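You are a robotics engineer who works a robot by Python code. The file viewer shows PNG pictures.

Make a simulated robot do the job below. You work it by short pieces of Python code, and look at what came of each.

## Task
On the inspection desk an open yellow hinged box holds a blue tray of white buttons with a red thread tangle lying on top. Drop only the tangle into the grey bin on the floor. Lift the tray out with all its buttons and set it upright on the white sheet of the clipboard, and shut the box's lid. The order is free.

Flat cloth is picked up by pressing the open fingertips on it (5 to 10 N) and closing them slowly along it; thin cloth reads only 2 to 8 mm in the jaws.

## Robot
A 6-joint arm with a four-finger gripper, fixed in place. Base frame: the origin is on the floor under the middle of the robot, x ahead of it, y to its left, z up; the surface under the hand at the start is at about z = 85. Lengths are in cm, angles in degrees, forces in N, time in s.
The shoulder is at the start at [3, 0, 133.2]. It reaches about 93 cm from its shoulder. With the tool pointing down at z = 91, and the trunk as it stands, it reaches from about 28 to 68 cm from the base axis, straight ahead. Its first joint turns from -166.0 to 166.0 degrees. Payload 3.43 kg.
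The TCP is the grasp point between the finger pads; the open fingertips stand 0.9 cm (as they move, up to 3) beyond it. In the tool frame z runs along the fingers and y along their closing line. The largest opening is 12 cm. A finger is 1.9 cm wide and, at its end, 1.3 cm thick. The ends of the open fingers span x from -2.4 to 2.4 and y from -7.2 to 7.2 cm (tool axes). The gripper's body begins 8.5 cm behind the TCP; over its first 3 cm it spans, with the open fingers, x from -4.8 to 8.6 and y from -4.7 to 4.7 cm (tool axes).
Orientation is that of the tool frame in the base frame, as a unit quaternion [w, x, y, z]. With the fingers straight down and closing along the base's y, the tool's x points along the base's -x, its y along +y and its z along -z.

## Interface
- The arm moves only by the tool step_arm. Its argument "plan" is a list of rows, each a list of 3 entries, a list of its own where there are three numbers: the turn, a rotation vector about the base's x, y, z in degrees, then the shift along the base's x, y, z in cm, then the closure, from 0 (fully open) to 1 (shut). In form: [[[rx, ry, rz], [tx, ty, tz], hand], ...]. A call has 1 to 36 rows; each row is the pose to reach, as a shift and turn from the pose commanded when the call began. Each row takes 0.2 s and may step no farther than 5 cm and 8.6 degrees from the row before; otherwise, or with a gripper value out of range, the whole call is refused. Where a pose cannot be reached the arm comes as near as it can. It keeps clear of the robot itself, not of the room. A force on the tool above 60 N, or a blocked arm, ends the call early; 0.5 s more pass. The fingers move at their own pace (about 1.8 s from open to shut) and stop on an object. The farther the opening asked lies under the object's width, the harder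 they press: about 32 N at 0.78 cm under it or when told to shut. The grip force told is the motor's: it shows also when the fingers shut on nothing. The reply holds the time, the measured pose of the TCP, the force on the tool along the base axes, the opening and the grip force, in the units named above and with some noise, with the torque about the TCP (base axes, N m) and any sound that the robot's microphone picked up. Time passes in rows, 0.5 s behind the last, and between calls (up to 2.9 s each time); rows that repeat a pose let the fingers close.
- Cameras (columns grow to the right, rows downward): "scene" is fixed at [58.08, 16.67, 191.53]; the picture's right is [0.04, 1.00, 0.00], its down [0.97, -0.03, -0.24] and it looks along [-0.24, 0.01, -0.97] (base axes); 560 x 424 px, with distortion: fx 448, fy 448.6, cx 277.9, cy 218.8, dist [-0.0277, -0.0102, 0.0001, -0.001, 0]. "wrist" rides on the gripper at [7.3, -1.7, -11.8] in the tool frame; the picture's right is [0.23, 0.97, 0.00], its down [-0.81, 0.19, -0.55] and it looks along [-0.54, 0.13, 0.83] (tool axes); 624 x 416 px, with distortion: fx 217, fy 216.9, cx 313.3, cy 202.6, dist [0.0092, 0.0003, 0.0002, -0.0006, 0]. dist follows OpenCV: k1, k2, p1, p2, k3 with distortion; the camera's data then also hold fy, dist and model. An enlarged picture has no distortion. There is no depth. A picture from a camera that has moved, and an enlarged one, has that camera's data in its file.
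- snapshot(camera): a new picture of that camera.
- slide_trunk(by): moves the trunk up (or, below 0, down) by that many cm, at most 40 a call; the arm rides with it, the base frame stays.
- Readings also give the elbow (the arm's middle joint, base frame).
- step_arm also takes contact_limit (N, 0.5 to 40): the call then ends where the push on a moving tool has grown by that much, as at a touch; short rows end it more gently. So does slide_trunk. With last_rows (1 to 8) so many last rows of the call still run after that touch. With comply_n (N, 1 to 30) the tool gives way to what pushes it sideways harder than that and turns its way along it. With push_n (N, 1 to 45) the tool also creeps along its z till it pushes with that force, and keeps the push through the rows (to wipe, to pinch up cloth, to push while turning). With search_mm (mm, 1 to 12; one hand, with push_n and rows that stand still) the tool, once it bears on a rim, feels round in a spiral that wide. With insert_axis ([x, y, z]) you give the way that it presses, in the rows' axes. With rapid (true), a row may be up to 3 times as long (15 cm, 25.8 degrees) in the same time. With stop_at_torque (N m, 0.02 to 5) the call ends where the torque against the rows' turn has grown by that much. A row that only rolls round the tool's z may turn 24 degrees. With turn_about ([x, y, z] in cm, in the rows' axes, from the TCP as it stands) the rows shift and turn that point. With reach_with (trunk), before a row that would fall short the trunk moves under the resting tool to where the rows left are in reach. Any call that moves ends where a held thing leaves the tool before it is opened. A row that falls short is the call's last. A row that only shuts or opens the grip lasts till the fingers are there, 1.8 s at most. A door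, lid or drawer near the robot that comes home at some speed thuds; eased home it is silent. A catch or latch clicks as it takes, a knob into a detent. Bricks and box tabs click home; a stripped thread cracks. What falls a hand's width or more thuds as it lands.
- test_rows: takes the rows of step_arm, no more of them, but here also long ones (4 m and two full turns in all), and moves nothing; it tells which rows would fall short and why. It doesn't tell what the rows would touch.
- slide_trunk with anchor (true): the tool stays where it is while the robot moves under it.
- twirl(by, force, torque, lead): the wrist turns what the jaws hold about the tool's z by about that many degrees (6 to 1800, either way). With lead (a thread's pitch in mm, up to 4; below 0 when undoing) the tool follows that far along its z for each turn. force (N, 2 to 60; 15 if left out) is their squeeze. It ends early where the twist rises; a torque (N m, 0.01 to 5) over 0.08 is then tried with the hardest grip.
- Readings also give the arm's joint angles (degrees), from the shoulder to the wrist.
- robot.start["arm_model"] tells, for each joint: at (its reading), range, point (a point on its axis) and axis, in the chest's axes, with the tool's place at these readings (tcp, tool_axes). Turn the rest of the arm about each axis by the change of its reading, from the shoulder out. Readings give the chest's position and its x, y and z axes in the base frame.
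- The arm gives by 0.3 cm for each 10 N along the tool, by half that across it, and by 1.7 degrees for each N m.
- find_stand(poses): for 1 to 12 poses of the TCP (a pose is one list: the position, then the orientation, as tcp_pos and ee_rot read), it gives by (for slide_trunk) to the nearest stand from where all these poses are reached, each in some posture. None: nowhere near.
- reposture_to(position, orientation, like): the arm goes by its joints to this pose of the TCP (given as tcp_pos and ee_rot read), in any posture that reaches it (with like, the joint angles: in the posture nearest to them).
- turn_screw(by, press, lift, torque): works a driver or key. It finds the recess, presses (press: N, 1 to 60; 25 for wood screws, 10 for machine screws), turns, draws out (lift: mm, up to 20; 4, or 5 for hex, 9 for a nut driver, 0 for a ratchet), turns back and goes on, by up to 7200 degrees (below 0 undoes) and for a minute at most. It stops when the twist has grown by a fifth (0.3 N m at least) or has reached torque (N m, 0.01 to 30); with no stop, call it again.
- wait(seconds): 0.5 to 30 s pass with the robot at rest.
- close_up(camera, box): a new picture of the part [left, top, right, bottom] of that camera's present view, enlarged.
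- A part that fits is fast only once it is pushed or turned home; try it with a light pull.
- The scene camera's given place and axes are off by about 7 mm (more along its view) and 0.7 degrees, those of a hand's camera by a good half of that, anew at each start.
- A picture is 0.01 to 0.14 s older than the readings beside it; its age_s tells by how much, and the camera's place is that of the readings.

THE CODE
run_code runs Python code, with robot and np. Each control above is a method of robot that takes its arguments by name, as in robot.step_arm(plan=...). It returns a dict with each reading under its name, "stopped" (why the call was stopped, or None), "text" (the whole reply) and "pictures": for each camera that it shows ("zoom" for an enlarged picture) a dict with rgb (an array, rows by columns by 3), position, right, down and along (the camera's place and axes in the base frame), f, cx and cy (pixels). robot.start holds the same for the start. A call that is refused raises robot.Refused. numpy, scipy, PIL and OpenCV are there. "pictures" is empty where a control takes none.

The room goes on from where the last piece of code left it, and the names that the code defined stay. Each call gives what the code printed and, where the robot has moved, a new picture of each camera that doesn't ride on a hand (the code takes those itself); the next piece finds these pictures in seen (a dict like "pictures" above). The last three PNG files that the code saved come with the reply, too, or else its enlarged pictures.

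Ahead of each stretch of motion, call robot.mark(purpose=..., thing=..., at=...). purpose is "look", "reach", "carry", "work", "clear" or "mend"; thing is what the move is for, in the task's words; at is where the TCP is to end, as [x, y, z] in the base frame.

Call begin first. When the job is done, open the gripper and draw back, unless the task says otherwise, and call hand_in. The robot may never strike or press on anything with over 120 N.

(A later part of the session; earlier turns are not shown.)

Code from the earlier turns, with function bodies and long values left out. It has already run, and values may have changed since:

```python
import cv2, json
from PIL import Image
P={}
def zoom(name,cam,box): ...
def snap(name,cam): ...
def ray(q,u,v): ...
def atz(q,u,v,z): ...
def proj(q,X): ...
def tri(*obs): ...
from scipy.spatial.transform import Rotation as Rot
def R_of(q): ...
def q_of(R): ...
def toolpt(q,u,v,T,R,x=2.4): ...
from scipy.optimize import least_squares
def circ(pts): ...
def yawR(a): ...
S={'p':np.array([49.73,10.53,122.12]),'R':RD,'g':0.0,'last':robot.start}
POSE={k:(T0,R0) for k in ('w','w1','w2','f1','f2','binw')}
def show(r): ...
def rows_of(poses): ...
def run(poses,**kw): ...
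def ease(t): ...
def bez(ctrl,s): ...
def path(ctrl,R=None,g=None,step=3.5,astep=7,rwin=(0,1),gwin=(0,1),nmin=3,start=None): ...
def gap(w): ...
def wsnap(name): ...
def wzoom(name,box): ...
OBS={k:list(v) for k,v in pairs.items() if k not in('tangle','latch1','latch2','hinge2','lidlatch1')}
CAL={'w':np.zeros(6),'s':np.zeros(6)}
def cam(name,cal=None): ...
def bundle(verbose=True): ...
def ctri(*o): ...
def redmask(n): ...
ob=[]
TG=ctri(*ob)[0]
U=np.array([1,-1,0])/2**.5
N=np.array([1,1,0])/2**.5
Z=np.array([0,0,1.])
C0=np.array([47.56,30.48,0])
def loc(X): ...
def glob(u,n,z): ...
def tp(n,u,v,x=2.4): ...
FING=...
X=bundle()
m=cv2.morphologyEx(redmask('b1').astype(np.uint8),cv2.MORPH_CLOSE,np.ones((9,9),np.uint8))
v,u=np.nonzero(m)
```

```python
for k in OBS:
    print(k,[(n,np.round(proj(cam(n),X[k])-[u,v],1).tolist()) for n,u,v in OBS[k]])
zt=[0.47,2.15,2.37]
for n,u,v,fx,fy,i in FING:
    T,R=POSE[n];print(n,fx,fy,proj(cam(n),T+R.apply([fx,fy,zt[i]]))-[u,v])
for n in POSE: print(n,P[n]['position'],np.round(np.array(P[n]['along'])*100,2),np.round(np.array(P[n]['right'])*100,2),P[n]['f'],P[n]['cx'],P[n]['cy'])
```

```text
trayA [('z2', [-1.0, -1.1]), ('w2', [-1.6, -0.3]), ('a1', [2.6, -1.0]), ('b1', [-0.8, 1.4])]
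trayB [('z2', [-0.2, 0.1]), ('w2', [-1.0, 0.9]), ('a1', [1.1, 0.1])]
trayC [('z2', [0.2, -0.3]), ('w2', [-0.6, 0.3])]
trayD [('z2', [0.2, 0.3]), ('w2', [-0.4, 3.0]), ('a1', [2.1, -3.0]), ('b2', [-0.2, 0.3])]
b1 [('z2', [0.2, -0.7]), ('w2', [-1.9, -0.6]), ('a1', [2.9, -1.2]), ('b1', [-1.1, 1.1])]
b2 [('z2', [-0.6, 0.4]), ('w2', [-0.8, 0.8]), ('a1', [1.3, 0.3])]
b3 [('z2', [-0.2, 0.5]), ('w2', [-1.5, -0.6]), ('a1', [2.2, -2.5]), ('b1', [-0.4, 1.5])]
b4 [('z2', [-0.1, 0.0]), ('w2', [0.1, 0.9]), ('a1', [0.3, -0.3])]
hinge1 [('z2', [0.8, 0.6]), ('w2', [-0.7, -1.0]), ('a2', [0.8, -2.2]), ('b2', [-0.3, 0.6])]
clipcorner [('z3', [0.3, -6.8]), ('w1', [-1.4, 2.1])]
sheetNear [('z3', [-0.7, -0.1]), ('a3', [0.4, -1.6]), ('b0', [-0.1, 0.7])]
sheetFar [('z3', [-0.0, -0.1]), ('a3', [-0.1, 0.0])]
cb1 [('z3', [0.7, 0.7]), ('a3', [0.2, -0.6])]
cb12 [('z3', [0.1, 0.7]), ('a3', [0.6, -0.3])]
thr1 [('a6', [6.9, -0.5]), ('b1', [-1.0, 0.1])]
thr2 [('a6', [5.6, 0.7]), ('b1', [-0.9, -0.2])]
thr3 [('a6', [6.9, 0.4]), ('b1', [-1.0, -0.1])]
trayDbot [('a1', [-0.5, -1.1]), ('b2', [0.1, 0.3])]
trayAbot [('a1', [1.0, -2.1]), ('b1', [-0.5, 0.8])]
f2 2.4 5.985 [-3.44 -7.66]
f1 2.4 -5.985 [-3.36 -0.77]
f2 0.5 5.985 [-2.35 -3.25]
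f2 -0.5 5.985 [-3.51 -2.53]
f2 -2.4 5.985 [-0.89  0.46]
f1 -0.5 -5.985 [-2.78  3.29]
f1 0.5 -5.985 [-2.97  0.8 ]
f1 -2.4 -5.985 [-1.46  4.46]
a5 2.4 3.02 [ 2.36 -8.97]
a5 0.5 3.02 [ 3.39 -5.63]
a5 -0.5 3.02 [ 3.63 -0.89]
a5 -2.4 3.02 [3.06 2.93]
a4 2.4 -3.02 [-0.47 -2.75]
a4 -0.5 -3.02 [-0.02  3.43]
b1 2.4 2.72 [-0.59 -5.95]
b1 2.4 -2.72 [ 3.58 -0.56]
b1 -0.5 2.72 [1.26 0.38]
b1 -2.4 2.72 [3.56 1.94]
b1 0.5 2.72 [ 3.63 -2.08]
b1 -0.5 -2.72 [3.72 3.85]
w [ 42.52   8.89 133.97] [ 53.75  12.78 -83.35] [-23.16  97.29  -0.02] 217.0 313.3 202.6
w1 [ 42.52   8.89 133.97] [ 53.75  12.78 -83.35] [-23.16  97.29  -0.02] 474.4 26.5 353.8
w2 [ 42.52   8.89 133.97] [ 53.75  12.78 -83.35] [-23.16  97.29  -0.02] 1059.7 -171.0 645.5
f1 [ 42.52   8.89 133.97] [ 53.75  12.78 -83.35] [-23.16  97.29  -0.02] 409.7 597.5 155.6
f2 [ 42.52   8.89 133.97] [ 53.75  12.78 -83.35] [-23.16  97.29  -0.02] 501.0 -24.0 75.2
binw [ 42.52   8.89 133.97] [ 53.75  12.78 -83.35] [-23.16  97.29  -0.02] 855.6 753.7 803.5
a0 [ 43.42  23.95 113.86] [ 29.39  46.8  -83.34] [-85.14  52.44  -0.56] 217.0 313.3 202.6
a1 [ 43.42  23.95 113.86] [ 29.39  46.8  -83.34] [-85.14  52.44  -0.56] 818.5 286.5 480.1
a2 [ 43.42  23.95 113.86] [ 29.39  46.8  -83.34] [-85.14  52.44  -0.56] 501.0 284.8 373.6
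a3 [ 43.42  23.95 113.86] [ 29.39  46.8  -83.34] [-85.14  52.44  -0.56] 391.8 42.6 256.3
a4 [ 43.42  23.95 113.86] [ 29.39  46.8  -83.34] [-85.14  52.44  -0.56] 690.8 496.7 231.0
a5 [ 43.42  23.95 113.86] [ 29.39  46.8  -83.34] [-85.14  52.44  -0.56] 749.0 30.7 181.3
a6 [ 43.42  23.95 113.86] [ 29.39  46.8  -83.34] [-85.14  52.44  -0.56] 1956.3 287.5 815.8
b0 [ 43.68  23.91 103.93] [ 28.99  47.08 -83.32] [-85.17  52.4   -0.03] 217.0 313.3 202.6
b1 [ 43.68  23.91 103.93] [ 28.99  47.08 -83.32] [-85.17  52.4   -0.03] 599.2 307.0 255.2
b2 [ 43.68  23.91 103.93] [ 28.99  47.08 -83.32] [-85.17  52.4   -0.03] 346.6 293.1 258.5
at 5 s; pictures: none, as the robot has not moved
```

```python
PN={}
def pkey(n): return tuple(np.round(P[n]['position'],2))
def cam(name,cal=None,pn=None,nonoise=False):
    cal=cal or CAL;pn=PN if pn is None else pn;q=dict(P[name])
    if name in POSE:
        T,R=POSE[name];e=cal['w'];dR=R*Rot.from_rotvec(e[3:],degrees=True)*R.inv();pos=np.array(q['position'])+R.apply(e[:3])
        d=pn.get(pkey(name))
        if d is not None and not nonoise:
            nR=Rot.from_rotvec(d[3:],degrees=True);pos=T+nR.apply(pos-T)+d[:3];dR=nR*dR
    else:
        e=cal['s'];dR=Rot.from_rotvec(e[3:],degrees=True);pos=np.array(q['position'])+e[:3]
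    q['position']=pos;M=dR.as_matrix()
    for k in('right','down','along'):q[k]=M@q[k]
    return q
PLANES=[['b1','b2','b3','b4'],['trayA','trayB','trayC','trayD'],['clipcorner','sheetNear','sheetFar','cb1','cb12'],['trayDbot','trayAbot']]
def bundle(verbose=True):
    keys=list(OBS);X0=np.concatenate([tri(*OBS[k])[0] for k in keys]);nf=max(f[5] for f in FING)+1
    pk=sorted({pkey(o[0]) for k in keys for o in OBS[k] if o[0] in POSE});a=14+nf;b=a+6*len(pk)
    def res(x):
        cal={'w':x[:6],'s':x[6:12]};zt=x[14:a];pn=dict(zip(pk,x[a:b].reshape(-1,6)));X=dict(zip(keys,x[b:].reshape(-1,3)));C={}
        def c(n,nn=False):
            if (n,nn) not in C:C[n,nn]=cam(n,cal,pn,nn)
            return C[n,nn]
        r=list(x[:3]/0.25)+list(x[3:6]/0.3)+list(x[6:9]/np.array([.5,.5,.9]))+list(x[9:12]/0.5)+list(x[12:14]/0.12)
        for d in pn.values(): r+=list(d[:3]/0.05)+list(d[3:]/0.15)
        for k in keys:
            for n,u,v in OBS[k]:
                r+=list((proj(c(n),X[k])-[u,v])/(1.0 if k[0]=='b' else 1.5))
        for pl in PLANES:
            z=np.array([X[k][2] for k in pl]);r+=list((z-z.mean())/0.03)
        for n,u,v,fx,fy,i in FING:
            T,R=POSE[n];fx=fx+np.sign(fx)*(x[12] if abs(fx)>1 else x[13]);r+=list((proj(c(n,True),T+R.apply([fx,fy,zt[i]]))-[u,v])/3)
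        return np.array(r)
    s=least_squares(res,np.r_[np.zeros(14),np.ones(nf),np.zeros(b-a),X0],loss='soft_l1')
    CAL['w']=s.x[:6];CAL['s']=s.x[6:12];PN.update(dict(zip(pk,s.x[a:b].reshape(-1,6))));cov=np.linalg.inv(s.jac.T@s.jac);sd=np.sqrt(np.diag(cov))
    X=dict(zip(keys,s.x[b:].reshape(-1,3)))
    if verbose:
        print(CAL,PN,'padx',s.x[12:14],'tips',s.x[14:a],sd[14:a],'cost',s.cost,'max',np.abs(s.fun).max())
        for k,d in zip(keys,sd[b:].reshape(-1,3)):print(k,X[k],loc(X[k]),d)
    return X
X=bundle();print(ctri(*ob),loc(ctri(*ob)[0]))
```

```text
{'w': array([ 0.04, -0.19,  0.04,  0.16,  0.07,  0.06]), 's': array([ 0.21,  0.15,  0.53,  0.29, -0.27, -0.17])} {(np.float64(42.52), np.float64(8.89), np.float64(133.97)): array([ 0.  ,  0.  , -0.  , -0.07, -0.04, -0.01]), (np.float64(43.42), np.float64(23.95), np.float64(113.86)): array([-0.09, -0.05, -0.  , -0.03,  0.12,  0.  ]), (np.float64(43.68), np.float64(23.91), np.float64(103.93)): array([ 0.06,  0.04,  0.01,  0.03, -0.03,  0.01])} padx [-0.09 -0.04] tips [0.46 2.14 2.39] [0.27 0.27 0.27] cost 22.849713164694727 max 4.137221773169813
trayA [40.06 31.48 87.42] [-6.01 -4.6  87.42] [0.09 0.11 0.3 ]
trayB [46.32 37.71 87.42] [-5.99  4.23 87.42] [0.1  0.13 0.31]
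trayC [54.66 29.36 87.42] [ 5.81  4.23 87.42] [0.11 0.12 0.31]
trayD [48.44 23.06 87.42] [ 5.87 -4.63 87.42] [0.1  0.08 0.3 ]
b1 [43.93 32.09 86.48] [-3.7  -1.43 86.48] [0.09 0.1  0.3 ]
b2 [45.56 33.8  86.48] [-3.77  0.93 86.48] [0.09 0.11 0.3 ]
b3 [49.11 27.03 86.48] [ 3.53 -1.34 86.48] [0.09 0.09 0.3 ]
b4 [50.87 28.72 86.48] [ 3.59  1.09 86.48] [0.1 0.1 0.3]
hinge1 [49.52 37.98 89.86] [-3.92  6.69 89.86] [0.1  0.14 0.31]
clipcorner [48.07 56.51 85.97] [-18.04  18.77  85.97] [0.22 0.28 0.36]
sheetNear [27.81 35.34 85.97] [-17.4  -10.52  85.97] [0.19 0.16 0.36]
sheetFar [33.85 70.92 85.97] [-38.29  18.9   85.97] [0.23 0.36 0.36]
cb1 [16.58 50.16 85.97] [-35.82  -7.99  85.97] [0.26 0.27 0.36]
cb12 [30.79 64.29 85.97] [-35.77  12.05  85.97] [0.22 0.32 0.36]
thr1 [46.42 28.52 87.13] [ 0.59 -2.19 87.13] [0.1  0.13 0.54]
thr2 [49.57 29.   87.23] [ 2.47  0.38 87.23] [0.13 0.12 0.46]
thr3 [47.73 28.06 87.18] [ 1.83 -1.59 87.18] [0.12 0.12 0.53]
trayDbot [48.42 23.09 85.79] [ 5.84 -4.61 85.79] [0.13 0.09 0.5 ]
trayAbot [40.06 31.43 85.78] [-5.98 -4.63 85.78] [0.12 0.17 0.5 ]
(array([47.38, 30.28, 87.11]), [0.04, 0.03, 0.02, 0.05]) [ 0.01 -0.27 87.11]
at 5 s; pictures: none, as the robot has not moved
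```

```python
robot.mark(purpose='reach',thing='red thread tangle',at=[47.42,30.28,89.3])
zs=[91.7,91.2,90.7,90.3,90.0,89.8]+list(np.arange(89.68,88.5,-0.12))
p0=S['p'].copy();tg=np.array([47.44,30.28,0])
pl=[(np.r_[(p0+(tg-p0)*min(1,(i+1)/4))[:2],z],yawR(45),S['g']) for i,z in enumerate(zs)]
r=run(pl,contact_limit=2.0)
wsnap('c0');wzoom('c1',[215,110,415,260])
```

```text
{'stopped': "stopped in row 16: the force on the tool changed by as much as was asked; the commanded pose now lies on the row's line, as far along as the tool got", 'clock': 8.9, 'tcp_pos': [47.45, 30.2, 88.98], 'ee_rot': [0.001, -0.384, 0.924, 0.001], 'wrist_force': [0.6, 0.3, 1.2], 'torque': [0.01, -0.01, 0.01], 'finger_gap': 5.47, 'finger_force': 1.0, 'joint angles': [-34.2, 72.1, 0.0, 79.0, 0.0, 28.9, -10.8]}
  > stopped in row 16: the force on the tool changed by as much as was asked; the commanded pose now lies on the row's line, as far along as the tool got
at 9 s; pictures: scene, c0.png, c1.png
```

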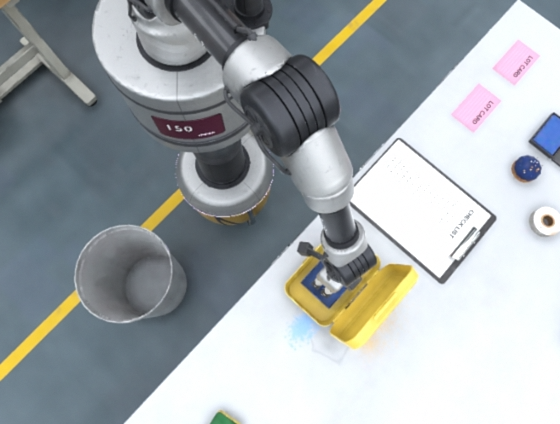

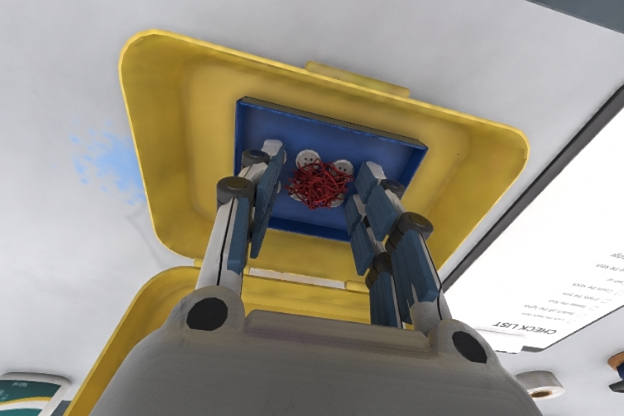

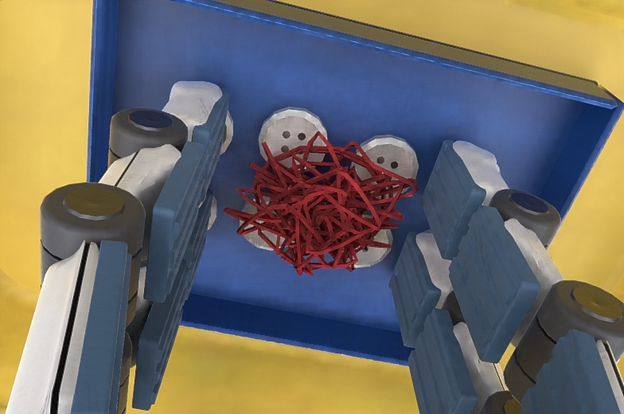

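```python
pz=np.array([47.44,30.24,89.28])
pl=[(pz,yawR(45),gap(5.4))]+[(pz,yawR(45),gap(w)) for w in (5.0,4.2,3.5,2.9,2.4)]
r=run(pl)
wsnap('d0');wzoom('d1',[235,120,395,240])
```

```text
{'stopped': None, 'clock': 11.1, 'tcp_pos': [47.51, 30.33, 89.3], 'ee_rot': [0.002, -0.384, 0.924, 0.001], 'wrist_force': [0.3, 0.0, 2.7], 'torque': [-0.01, 0.03, 0.01], 'finger_gap': 2.64, 'finger_force': 13.4, 'joint angles': [-34.3, 71.7, 0.0, 79.2, 0.0, 29.1, -10.7]}
  > mean force: [-0.12, -0.2, 0.66]
at 11 s; pictures: scene, d0.png, d1.png
```

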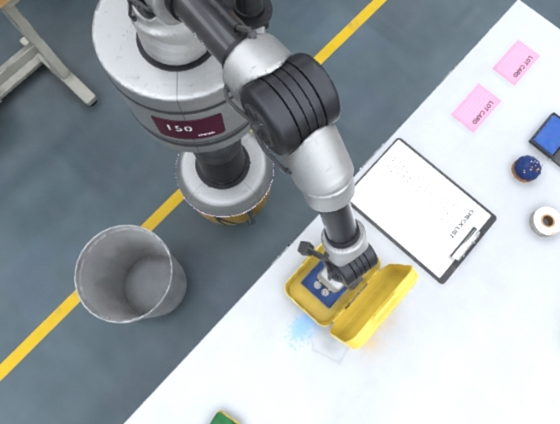

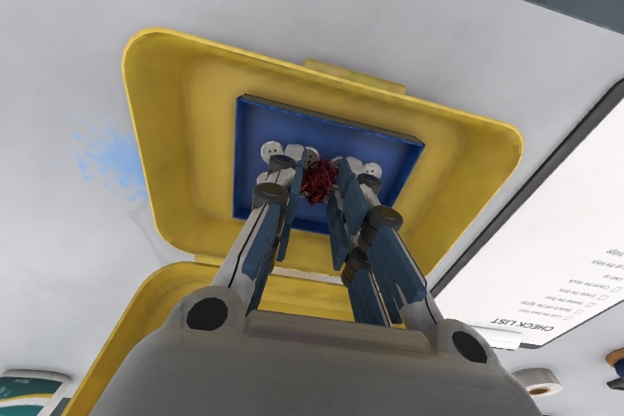

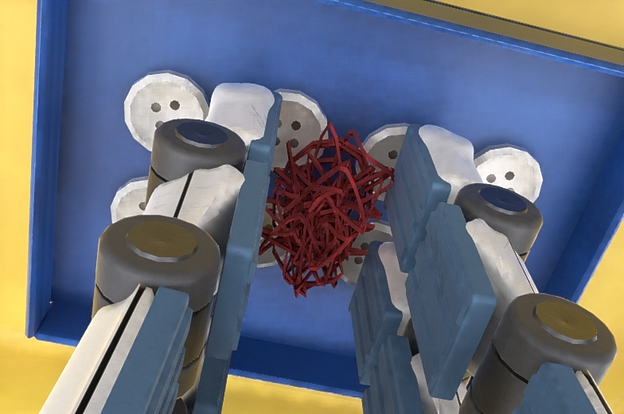

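```python
robot.mark(purpose='carry',thing='red thread tangle',at=[38,-34.5,70])
r=run(path([[47.44,30.24,95],[47.0,29.0,99]],g=gap(2.3),step=3))
wsnap('e0');wzoom('e1',[235,80,395,230]);zoom('z5','scene',[280,215,400,330])
for zz in (80,70,62,55):
  for yw in (0,-20,-45):
    print(zz,yw,robot.test_rows(plan=rows_of([(np.array([42,-5,99]),yawR(20),S['g']),(np.array([38,-34.5,zz]),yawR(yw),S['g'])]))['text'])
```

```text
{'stopped': None, 'clock': 12.7, 'tcp_pos': [47.03, 29.09, 99.1], 'ee_rot': [-0.001, -0.383, 0.924, -0.001], 'wrist_force': [0.1, 0.5, 0.3], 'torque': [0.04, 0.02, 0.0], 'finger_gap': 2.67, 'finger_force': 11.3, 'joint angles': [-33.5, 57.6, 0.0, 89.1, -0.2, 33.4, -11.4]}
80 0 every row is in reach
80 -20 every row is in reach
80 -45 every row is in reach
70 0 every row is in reach
70 -20 every row is in reach
70 -45 every row is in reach
62 0 every row is in reach
62 -20 every row is in reach
62 -45 every row is in reach
55 0 would fall short: row 2 (row 2: joint 2 at its end (1 is at the shoulder); short by 6.8 cm and 3.0 degrees; the last pose is in reach with the trunk moved by -15.0 cm; with reach_with the robot looks for a place from which the rows are in reach)
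55 -20 would fall short: row 2 (row 2: joint 2 at its end (1 is at the shoulder); short by 6.8 cm and 5.0 degrees; the last pose is in reach with the trunk moved by -15.0 cm; with reach_with the robot looks for a place from which the rows are in reach)
55 -45 would fall short: row 2 (row 2: joint 2 at its end (1 is at the shoulder); short by 6.8 cm and 8.0 degrees; the last pose is in reach with the trunk moved by -15.0 cm; with reach_with the robot looks for a place from which the rows are in reach)
at 13 s; pictures: scene, e0.png, e1.png, z5.png
```

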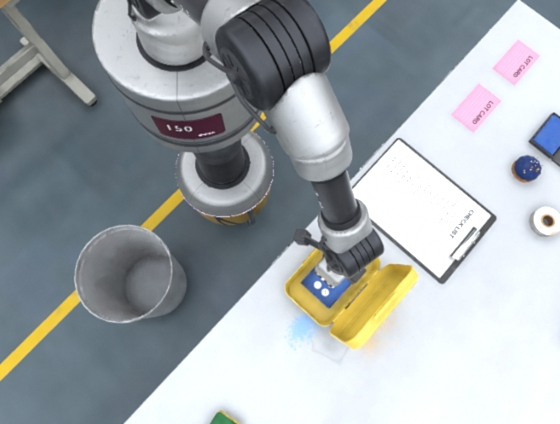

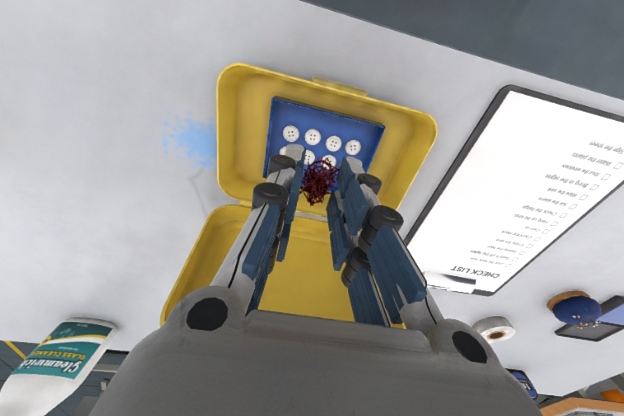

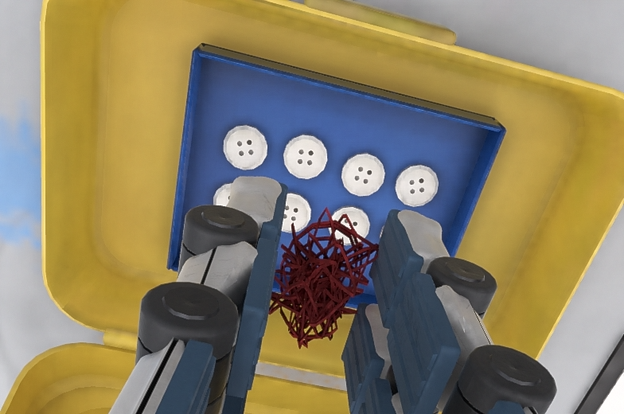

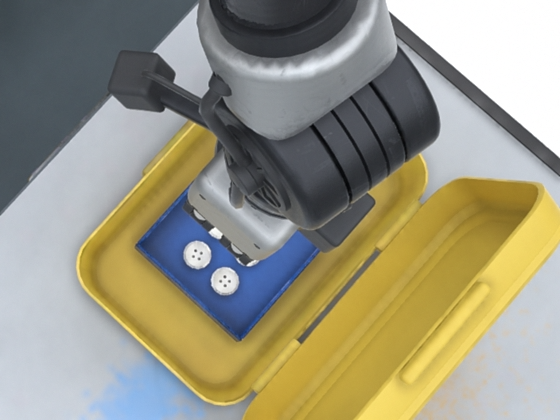

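```python
pl=path([[48,5,103],[41,-32,101],[38.4,-34.0,66]],yawR(-30),step=4.8)
print(len(pl),[np.round(p[0]).tolist() for p in pl[::2]]);print(robot.test_rows(plan=rows_of(pl))['text'])
robot.mark(purpose='carry',thing='red thread tangle',at=[38.4,-34,66])
r=run(pl)
wsnap('g0')
```

```text
27 [[47.0, 29.0, 99.0], [47.0, 27.0, 99.0], [47.0, 22.0, 100.0], [47.0, 16.0, 100.0], [46.0, 9.0, 100.0], [45.0, -0.0, 100.0], [44.0, -9.0, 98.0], [43.0, -18.0, 94.0], [41.0, -25.0, 88.0], [40.0, -30.0, 82.0], [39.0, -32.0, 75.0], [39.0, -34.0, 70.0], [38.0, -34.0, 67.0], [38.0, -34.0, 66.0]]
every row is in reach
{'stopped': None, 'clock': 18.5, 'tcp_pos': [38.26, -33.93, 65.8], 'ee_rot': [-0.003, 0.258, 0.966, 0.0], 'wrist_force': [0.0, -0.2, -0.2], 'torque': [-0.02, 0.01, 0.06], 'finger_gap': 2.67, 'finger_force': 10.9, 'joint angles': [43.8, 107.3, 0.0, 49.2, -0.6, 23.7, -13.3]}
at 19 s; pictures: scene, g0.png
```

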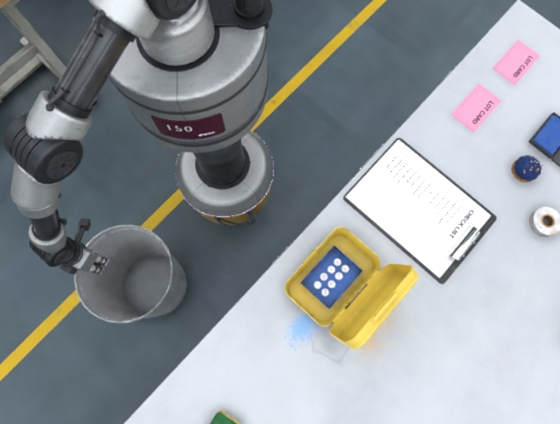

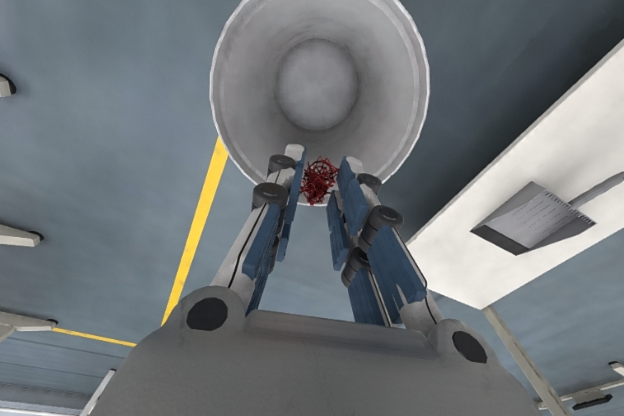

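```python
c=atz(cam('g0'),317,85,0.7);print('bin floor middle',c)
assert np.linalg.norm(c[:2]-S['p'][:2])<5
robot.mark(purpose='clear',thing='red thread tangle',at=[38.4,-34,66])
r=run([(S['p'],S['R'],gap(6))])
wsnap('g1');wzoom('g2',[255,25,375,145]);zoom('z6','scene',[280,220,390,330])
```

```text
bin floor middle [ 37.45 -32.91   0.7 ]
{'stopped': None, 'clock': 19.5, 'tcp_pos': [38.25, -33.93, 65.8], 'ee_rot': [-0.003, 0.258, 0.966, 0.0], 'wrist_force': [-0.2, -0.6, -0.5], 'torque': [-0.01, 0.0, 0.02], 'finger_gap': 5.96, 'finger_force': 0.1, 'joint angles': [43.8, 107.3, 0.0, 49.3, -0.7, 23.7, -13.3]}
  > mean force: [-0.34, 0.27, -0.07]
  > heard: thud
at 20 s; pictures: scene, g1.png, g2.png, z6.png
```

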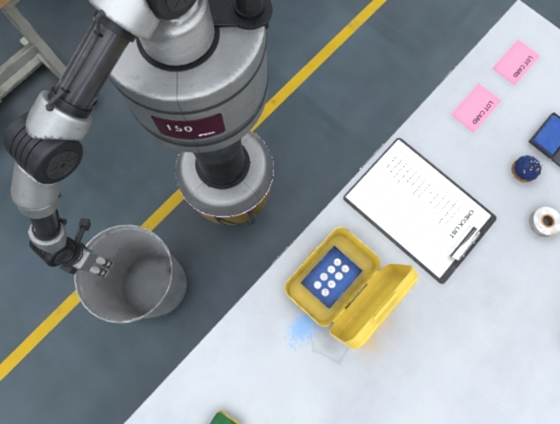

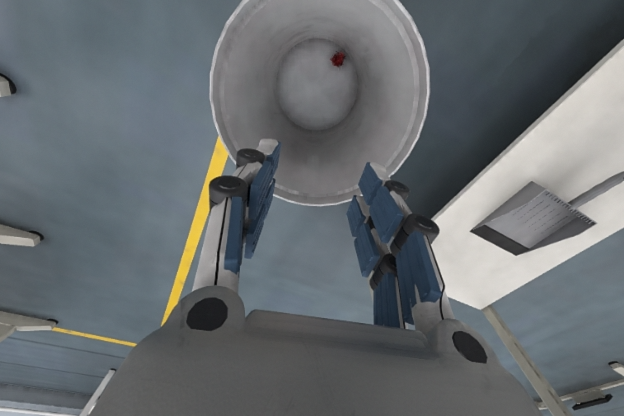

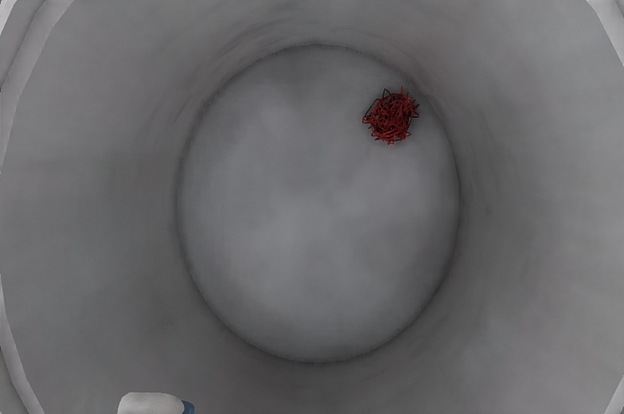

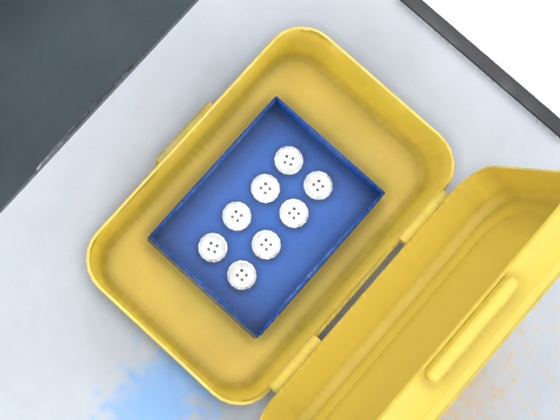

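```python
def ortho(n,z,ur=(-13,13),nr=(-10,10),s=24):
    c=cam(n);uu,nn=np.meshgrid(np.arange(ur[0],ur[1],1/s),np.arange(nr[1],nr[0],-1/s))
    W=C0+uu[...,None]*U+nn[...,None]*N+z*Z;d=W-c['position'];x=d@c['right']/(d@c['along']);y=d@c['down']/(d@c['along'])
    k=c.get('dist',np.zeros(5));r2=x*x+y*y;f=1+k[0]*r2+k[1]*r2*r2
    im=cv2.remap(c['rgb'],(c['cx']+c['f']*x*f).astype(np.float32),(c['cy']+c.get('fy',c['f'])*y*f).astype(np.float32),cv2.INTER_CUBIC)
    for a in range(int(ur[0]),int(ur[1])+1):
        for b in range(int(nr[0]),int(nr[1])+1):
            cv2.circle(im,(int((a-ur[0])*s),int((nr[1]-b)*s)),2 if a%5==0 and b%5==0 else 1,(255,0,0) if a%5==0 or b%5==0 else (0,0,0),-1)
    return im
Image.fromarray(np.vstack([np.hstack([ortho(n,89.9) for n in row]) for row in (('z6','a2'),('c0','w1'))])).save('o.png')
zoom('z7','scene',[320,255,430,355])
```

```text
at 20 s; pictures: o.png, z7.png
```

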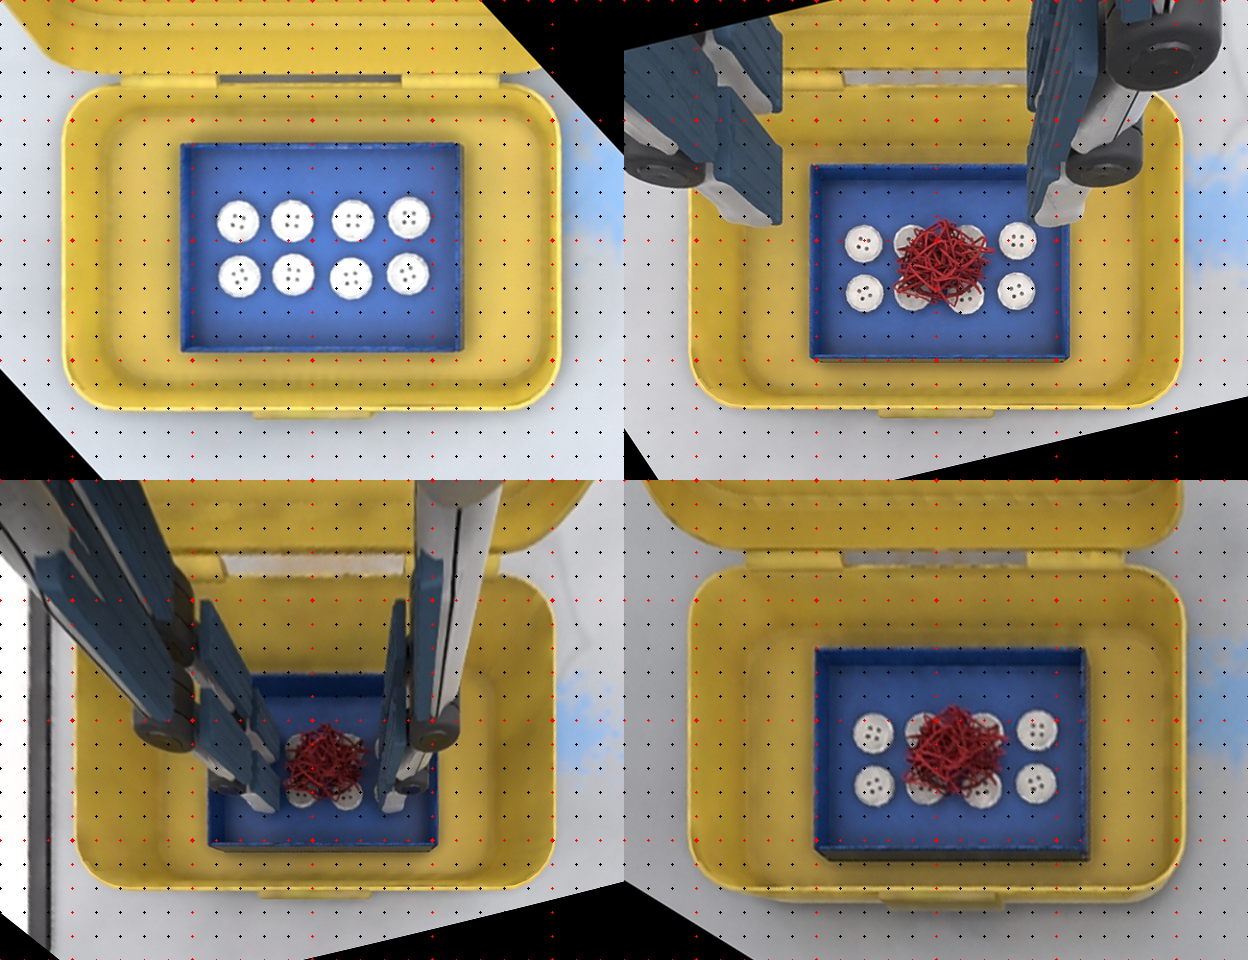

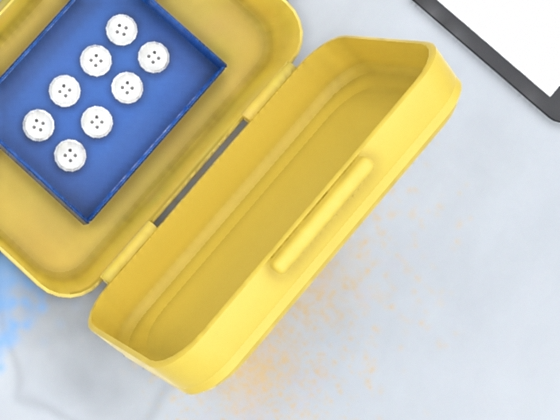

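```python
G=glob(5.92,-0.2,92.5)
pl=path([[41,-32,103],[50,10,108],[G[0],G[1],104],G],yawR(45),g=gap(1.25),step=4.8,gwin=(0.3,0.8))
print(len(pl),[np.round(p[0]).tolist() for p in pl[::2]]);print(robot.test_rows(plan=rows_of(pl))['text'])
robot.mark(purpose='reach',thing='blue tray',at=[float(G[0]),float(G[1]),88.9])
r=run(pl)
wsnap('h0');wzoom('h1',[255,100,415,230])
```

```text
29 [[38.0, -34.0, 66.0], [39.0, -34.0, 68.0], [39.0, -33.0, 72.0], [40.0, -32.0, 77.0], [41.0, -29.0, 84.0], [42.0, -23.0, 90.0], [44.0, -17.0, 95.0], [45.0, -8.0, 99.0], [47.0, 0.0, 102.0], [49.0, 9.0, 103.0], [50.0, 16.0, 102.0], [51.0, 22.0, 100.0], [52.0, 25.0, 96.0], [52.0, 26.0, 94.0], [52.0, 26.0, 92.0]]
every row is in reach
{'stopped': None, 'clock': 25.9, 'tcp_pos': [51.56, 26.23, 92.51], 'ee_rot': [-0.002, -0.383, 0.924, -0.001], 'wrist_force': [0.1, 0.1, 0.5], 'torque': [0.0, -0.01, 0.0], 'finger_gap': 1.36, 'finger_force': 0.0, 'joint angles': [-28.4, 68.9, 0.0, 77.8, -0.1, 33.6, -16.6]}
at 26 s; pictures: scene, h0.png, h1.png
```

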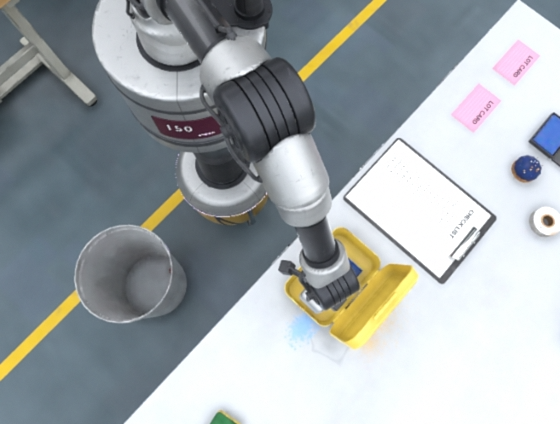

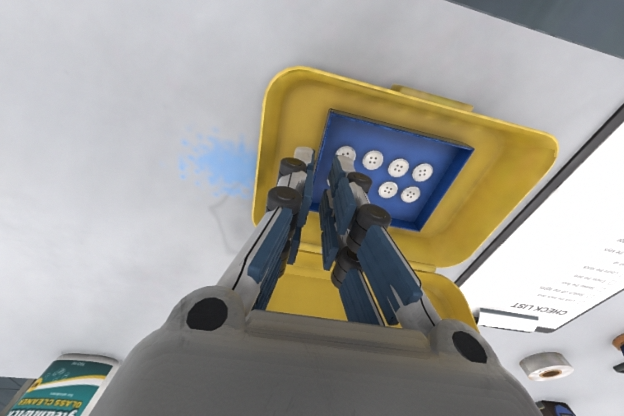

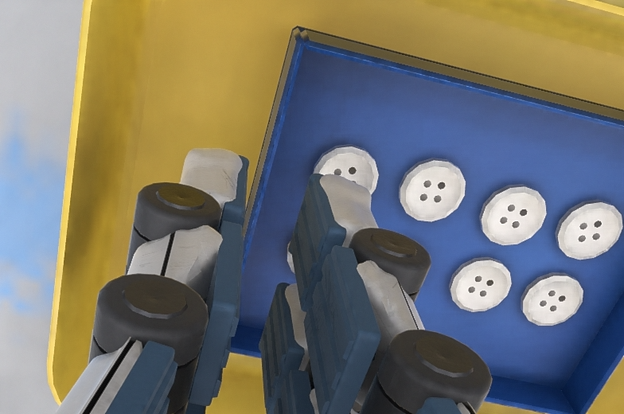

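```python
wzoom('h2',[300,102,370,172])
c=cam('h1');print('tcp',loc(S['last']['tcp_pos']))
for nm,(u,v,z) in {'outer top':(298,39,87.42),'outer top2':(246,225,87.42),'inner top':(305,44,87.42),'inner top2':(252,225,87.42),'btn edge':(313,175,86.4),'btn mid':(433,190,86.48),'b1':(590,230,86.48),'b2':(552,299,86.48)}.items(): print(nm,loc(atz(c,u,v,z)))
print(tp('h1',248,158,2.31),tp('h1',313,174,2.31),tp('h1',189,150,2.31),tp('h1',369,190,2.31))
```

```text
tcp [ 5.83 -0.18 92.51]
outer top [ 5.87 -4.68 87.42]
outer top2 [ 5.95  0.11 87.42]
inner top [ 5.69 -4.61 87.42]
inner top2 [ 5.79  0.07 87.42]
btn edge [ 4.42 -1.28 86.4 ]
btn mid [ 1.13 -1.65 86.48]
b1 [-3.62 -1.56 86.48]
b2 [-3.64  0.76 86.48]
[ 2.31 -0.7   2.72] [2.31 0.75 2.66] [ 2.31 -1.98  2.38] [2.31 2.   2.46]
at 26 s; pictures: h2.png
```

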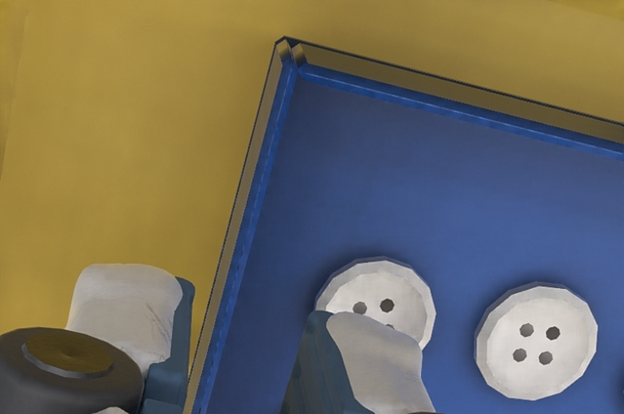

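```python
zs=[92.1,91.6,91.1,90.6,90.2,89.85,89.6,89.4,89.25,89.12,89.0,88.9]
p0=S['p'].copy();tg=glob(6.12,-0.25,0)
pl=[(np.r_[(p0+(tg-p0)*min(1,(i+1)/3))[:2],z],yawR(45),S['g']) for i,z in enumerate(zs)]
r=run(pl,contact_limit=2.0);print(loc(r['tcp_pos']))
wsnap('i0');wzoom('i1',[265,100,425,230])
```

```text
{'stopped': None, 'clock': 28.6, 'tcp_pos': [51.82, 26.12, 88.82], 'ee_rot': [-0.002, -0.383, 0.924, -0.001], 'wrist_force': [0.3, -0.2, 0.5], 'torque': [0.0, 0.01, 0.0], 'finger_gap': 1.36, 'finger_force': 0.1, 'joint angles': [-28.2, 74.0, 0.0, 74.1, -0.1, 32.2, -16.8]}
[ 6.1  -0.07 88.82]
at 29 s; pictures: scene, i0.png, i1.png
```

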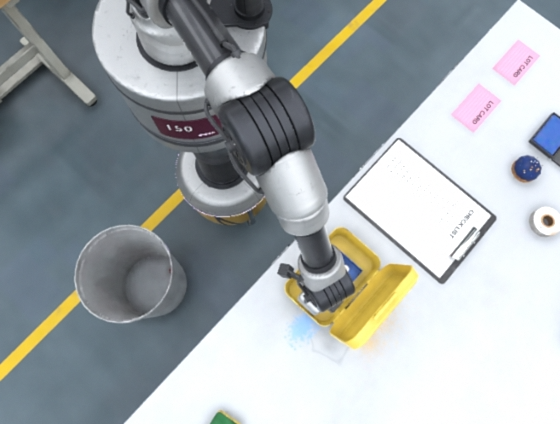

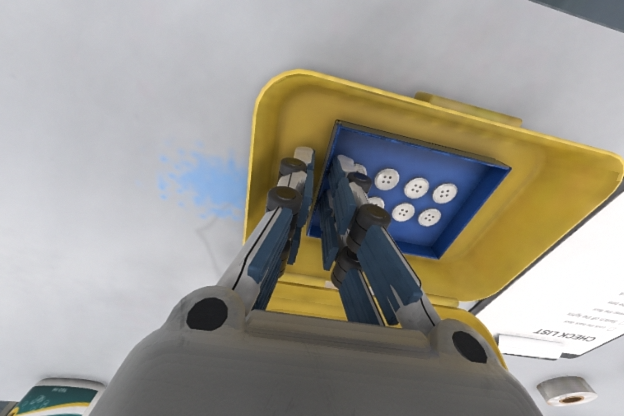

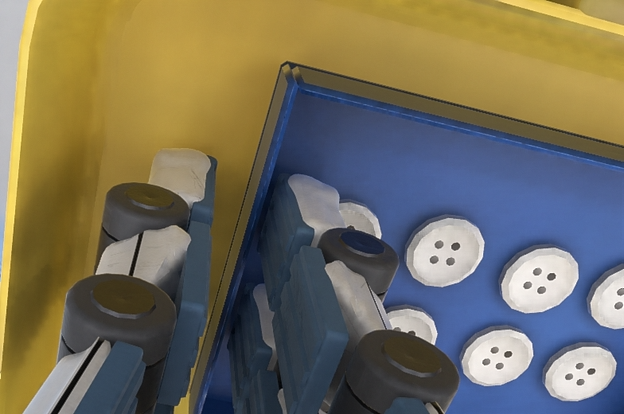

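```python
pg=glob(6.0,-0.25,88.8)
r=run([(glob(6.08,-0.25,88.88),yawR(45),gap(0.7)),(pg,yawR(45),1.0),(pg,yawR(45),1.0)]);print(loc(r['tcp_pos']))
wsnap('j0');wzoom('j1',[280,100,530,280])
```

```text
{'stopped': None, 'clock': 29.8, 'tcp_pos': [51.6, 26.28, 88.97], 'ee_rot': [-0.003, -0.383, 0.924, -0.002], 'wrist_force': [1.1, 0.2, 2.7], 'torque': [0.02, 0.0, 0.02], 'finger_gap': 0.18, 'finger_force': 27.1, 'joint angles': [-28.3, 74.0, 0.0, 74.2, -0.1, 32.1, -16.6]}
[ 5.83 -0.11 88.97]
at 30 s; pictures: scene, j0.png, j1.png
```

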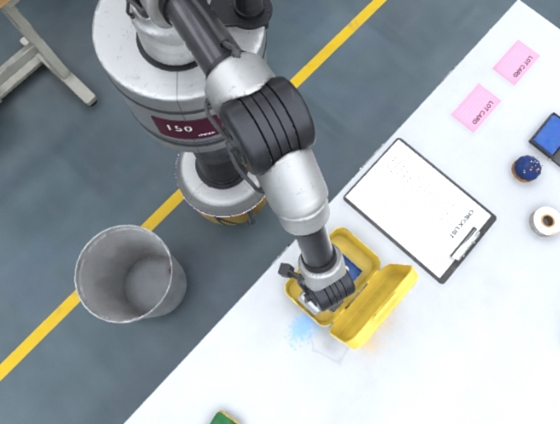

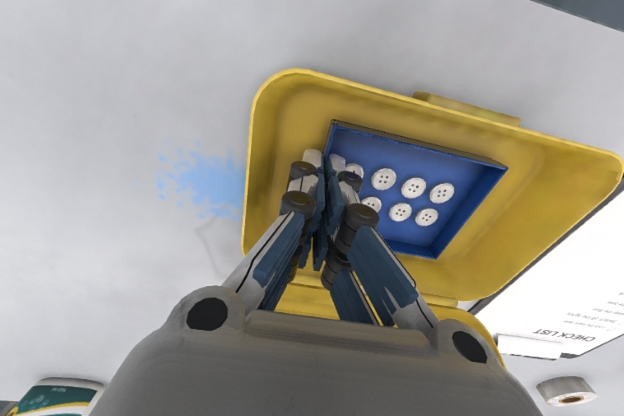

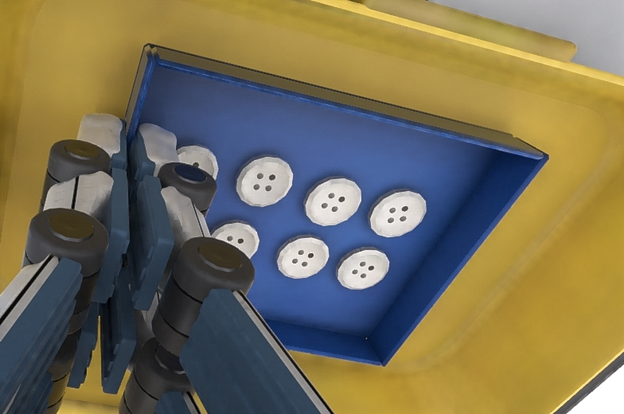

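```python
PL=glob(-22.0,1.5,88.9)
robot.mark(purpose='carry',thing='blue tray',at=[float(x) for x in PL])
r=run(path([glob(6.0,-0.25,93),glob(5.7,-0.25,96)],step=1.7))
wsnap('k0');wzoom('k1',[280,100,530,280])
```

```text
{'stopped': None, 'clock': 31.5, 'tcp_pos': [51.22, 26.37, 96.08], 'ee_rot': [-0.003, -0.383, 0.924, -0.002], 'wrist_force': [-0.4, -0.5, -0.3], 'torque': [-0.01, 0.0, -0.04], 'finger_gap': 0.18, 'finger_force': 27.1, 'joint angles': [-28.6, 64.0, 0.0, 81.0, -0.2, 35.3, -16.3]}
at 32 s; pictures: scene, k0.png, k1.png
```

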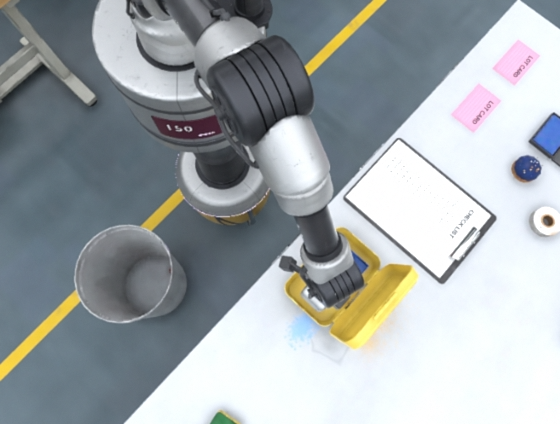

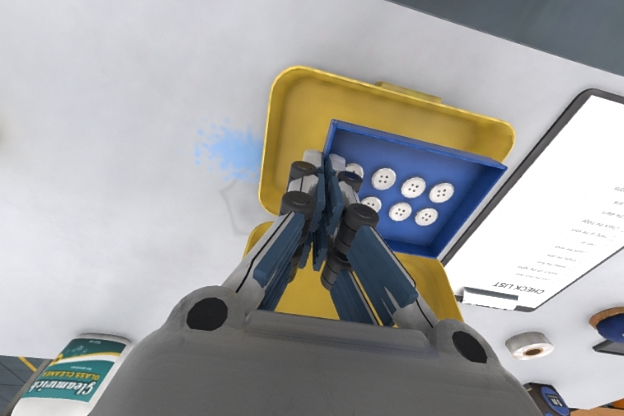

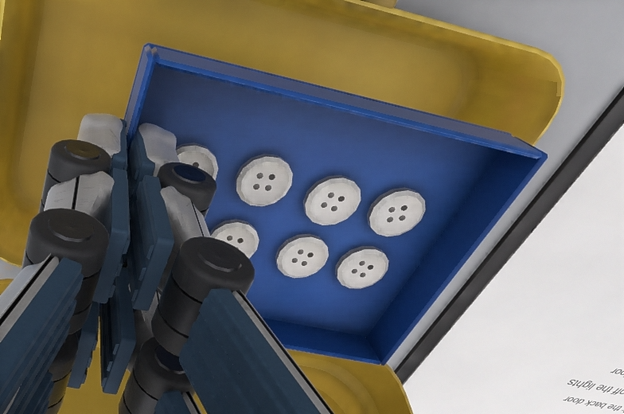

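```python
PL=glob(-22.0,2.0,89.0)
robot.mark(purpose='carry',thing='blue tray',at=[float(x) for x in PL])
pl=path([glob(-8,-0.6,97.5),glob(-19,0,96.5),glob(-22,2,96),glob(-22,2,90.2)],step=3.0)
print(len(pl),[np.round(loc(p[0]),1).tolist() for p in pl]);print(robot.test_rows(plan=rows_of(pl))['text'])
r=run(pl)
assert not r['stopped']
r=run([(glob(-22,2,z),yawR(45),1.0) for z in [90.0,89.8,89.62]+list(np.arange(89.48,88.2,-0.12))],contact_limit=2.5)
print(loc(r['tcp_pos']))
wsnap('l0');wzoom('l1',[280,100,530,280]);zoom('z8','scene',[330,125,510,295])
```

```text
17 [[5.4, -0.3, 96.0], [4.6, -0.3, 96.1], [3.4, -0.3, 96.2], [1.6, -0.3, 96.4], [-0.5, -0.3, 96.5], [-3.0, -0.3, 96.6], [-5.7, -0.3, 96.7], [-8.5, -0.2, 96.7], [-11.4, 0.0, 96.6], [-14.3, 0.3, 96.4], [-16.9, 0.6, 96.0], [-19.2, 1.1, 95.2], [-20.9, 1.5, 94.0], [-21.7, 1.9, 92.5], [-22.0, 2.0, 91.3], [-22.0, 2.0, 90.5], [-22.0, 2.0, 90.2]]
every row is in reach
{'stopped': None, 'clock': 35.2, 'tcp_pos': [33.42, 47.67, 90.16], 'ee_rot': [-0.003, -0.383, 0.924, -0.002], 'wrist_force': [-0.8, 0.3, -1.1], 'torque': [-0.05, 0.0, 0.02], 'finger_gap': 0.18, 'finger_force': 27.5, 'joint angles': [-57.3, 73.6, 0.0, 71.8, 0.1, 34.9, 12.2]}
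{'stopped': "stopped in row 11: the force on the tool changed by as much as was asked; the commanded pose now lies on the row's line, as far along as the tool got", 'clock': 38.0, 'tcp_pos': [33.44, 47.55, 88.88], 'ee_rot': [-0.003, -0.383, 0.924, -0.001], 'wrist_force': [0.5, -0.9, 1.7], 'torque': [0.02, 0.01, -0.03], 'finger_gap': 0.18, 'finger_force': 27.5, 'joint angles': [-57.3, 75.4, 0.0, 70.5, 0.2, 34.4, 12.1]}
  > stopped in row 11: the force on the tool changed by as much as was asked; the commanded pose now lies on the row's line, as far along as the tool got
[-22.05   2.09  88.88]
at 38 s; pictures: scene, l0.png, l1.png, z8.png
```

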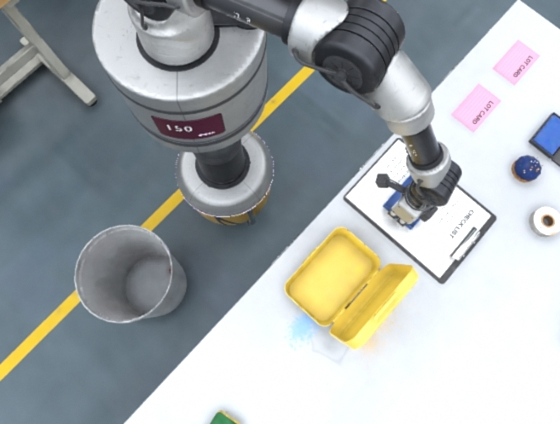

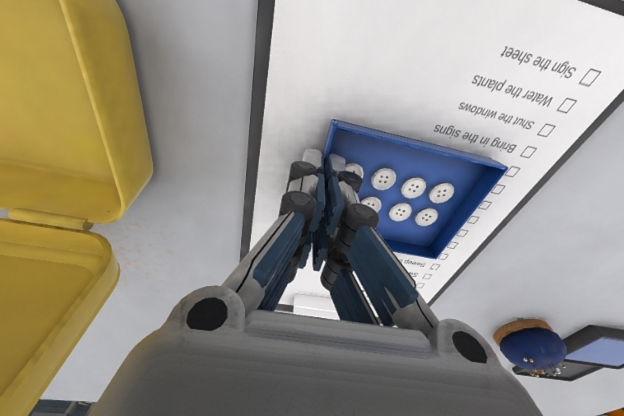

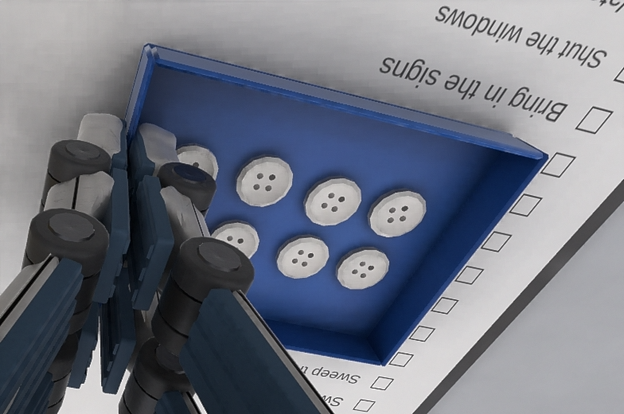

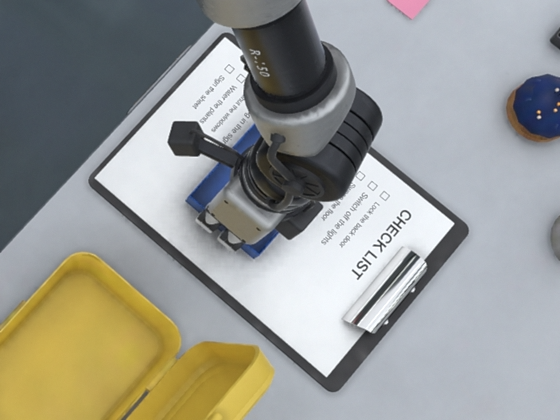

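```python
wzoom('l2',[0,150,170,330])
print('latch', loc(ctri(('z1',412,226),('w1',419,323))[0]))
HN,HZ=6.7,89.5
def lidpt(u,a,b,th):
    t=np.radians(th);return glob(u,HN-a*np.cos(t)+b*np.sin(t),HZ+a*np.sin(t)+b*np.cos(t))
def rr(hu,hn,r):
    out=[]
    for (su,sn,a0) in ((1,1,0),(-1,1,90),(-1,-1,180),(1,-1,270)):
        for a in np.radians(np.linspace(a0,a0+90,7)): out.append((su*(hu-r)+r*np.cos(a),sn*(hn-r)+r*np.sin(a)))
    return out+[out[0]]
def overlay(n,th,D=2.8):
    c=cam(n);im=c['rgb'].copy()
    def pl(pts,col): cv2.polylines(im,[np.round(np.array([proj(c,p) for p in pts])*8).astype(np.int32)],False,col,1,cv2.LINE_AA,3)
    pl([glob(u,n_-0.27,HZ) for u,n_ in rr(10.45,6.8,2.2)],(255,0,0))
    pl([glob(u,n_-0.27,85.5) for u,n_ in rr(9.4,6.0,2)],(255,0,255))
    pl([lidpt(u,6.97+n_,0,th) for u,n_ in rr(10.45,6.8,2.2)],(0,0,255))
    pl([lidpt(u,6.97+n_,D,th) for u,n_ in rr(9.7,6.2,2)],(0,160,0))
    return im
Image.fromarray(np.vstack([np.hstack([overlay('z7',110)[:414],overlay('w1',110)[:414]]),np.hstack([overlay('z8',110)[:414],overlay('l0',110)[:414]]),np.hstack([overlay('z1',110)[:414],overlay('a0',110)[:414]])])).save('o.png')
```

```text
latch [ -3.59  10.99 103.33]
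at 38 s; pictures: l2.png, o.png
```

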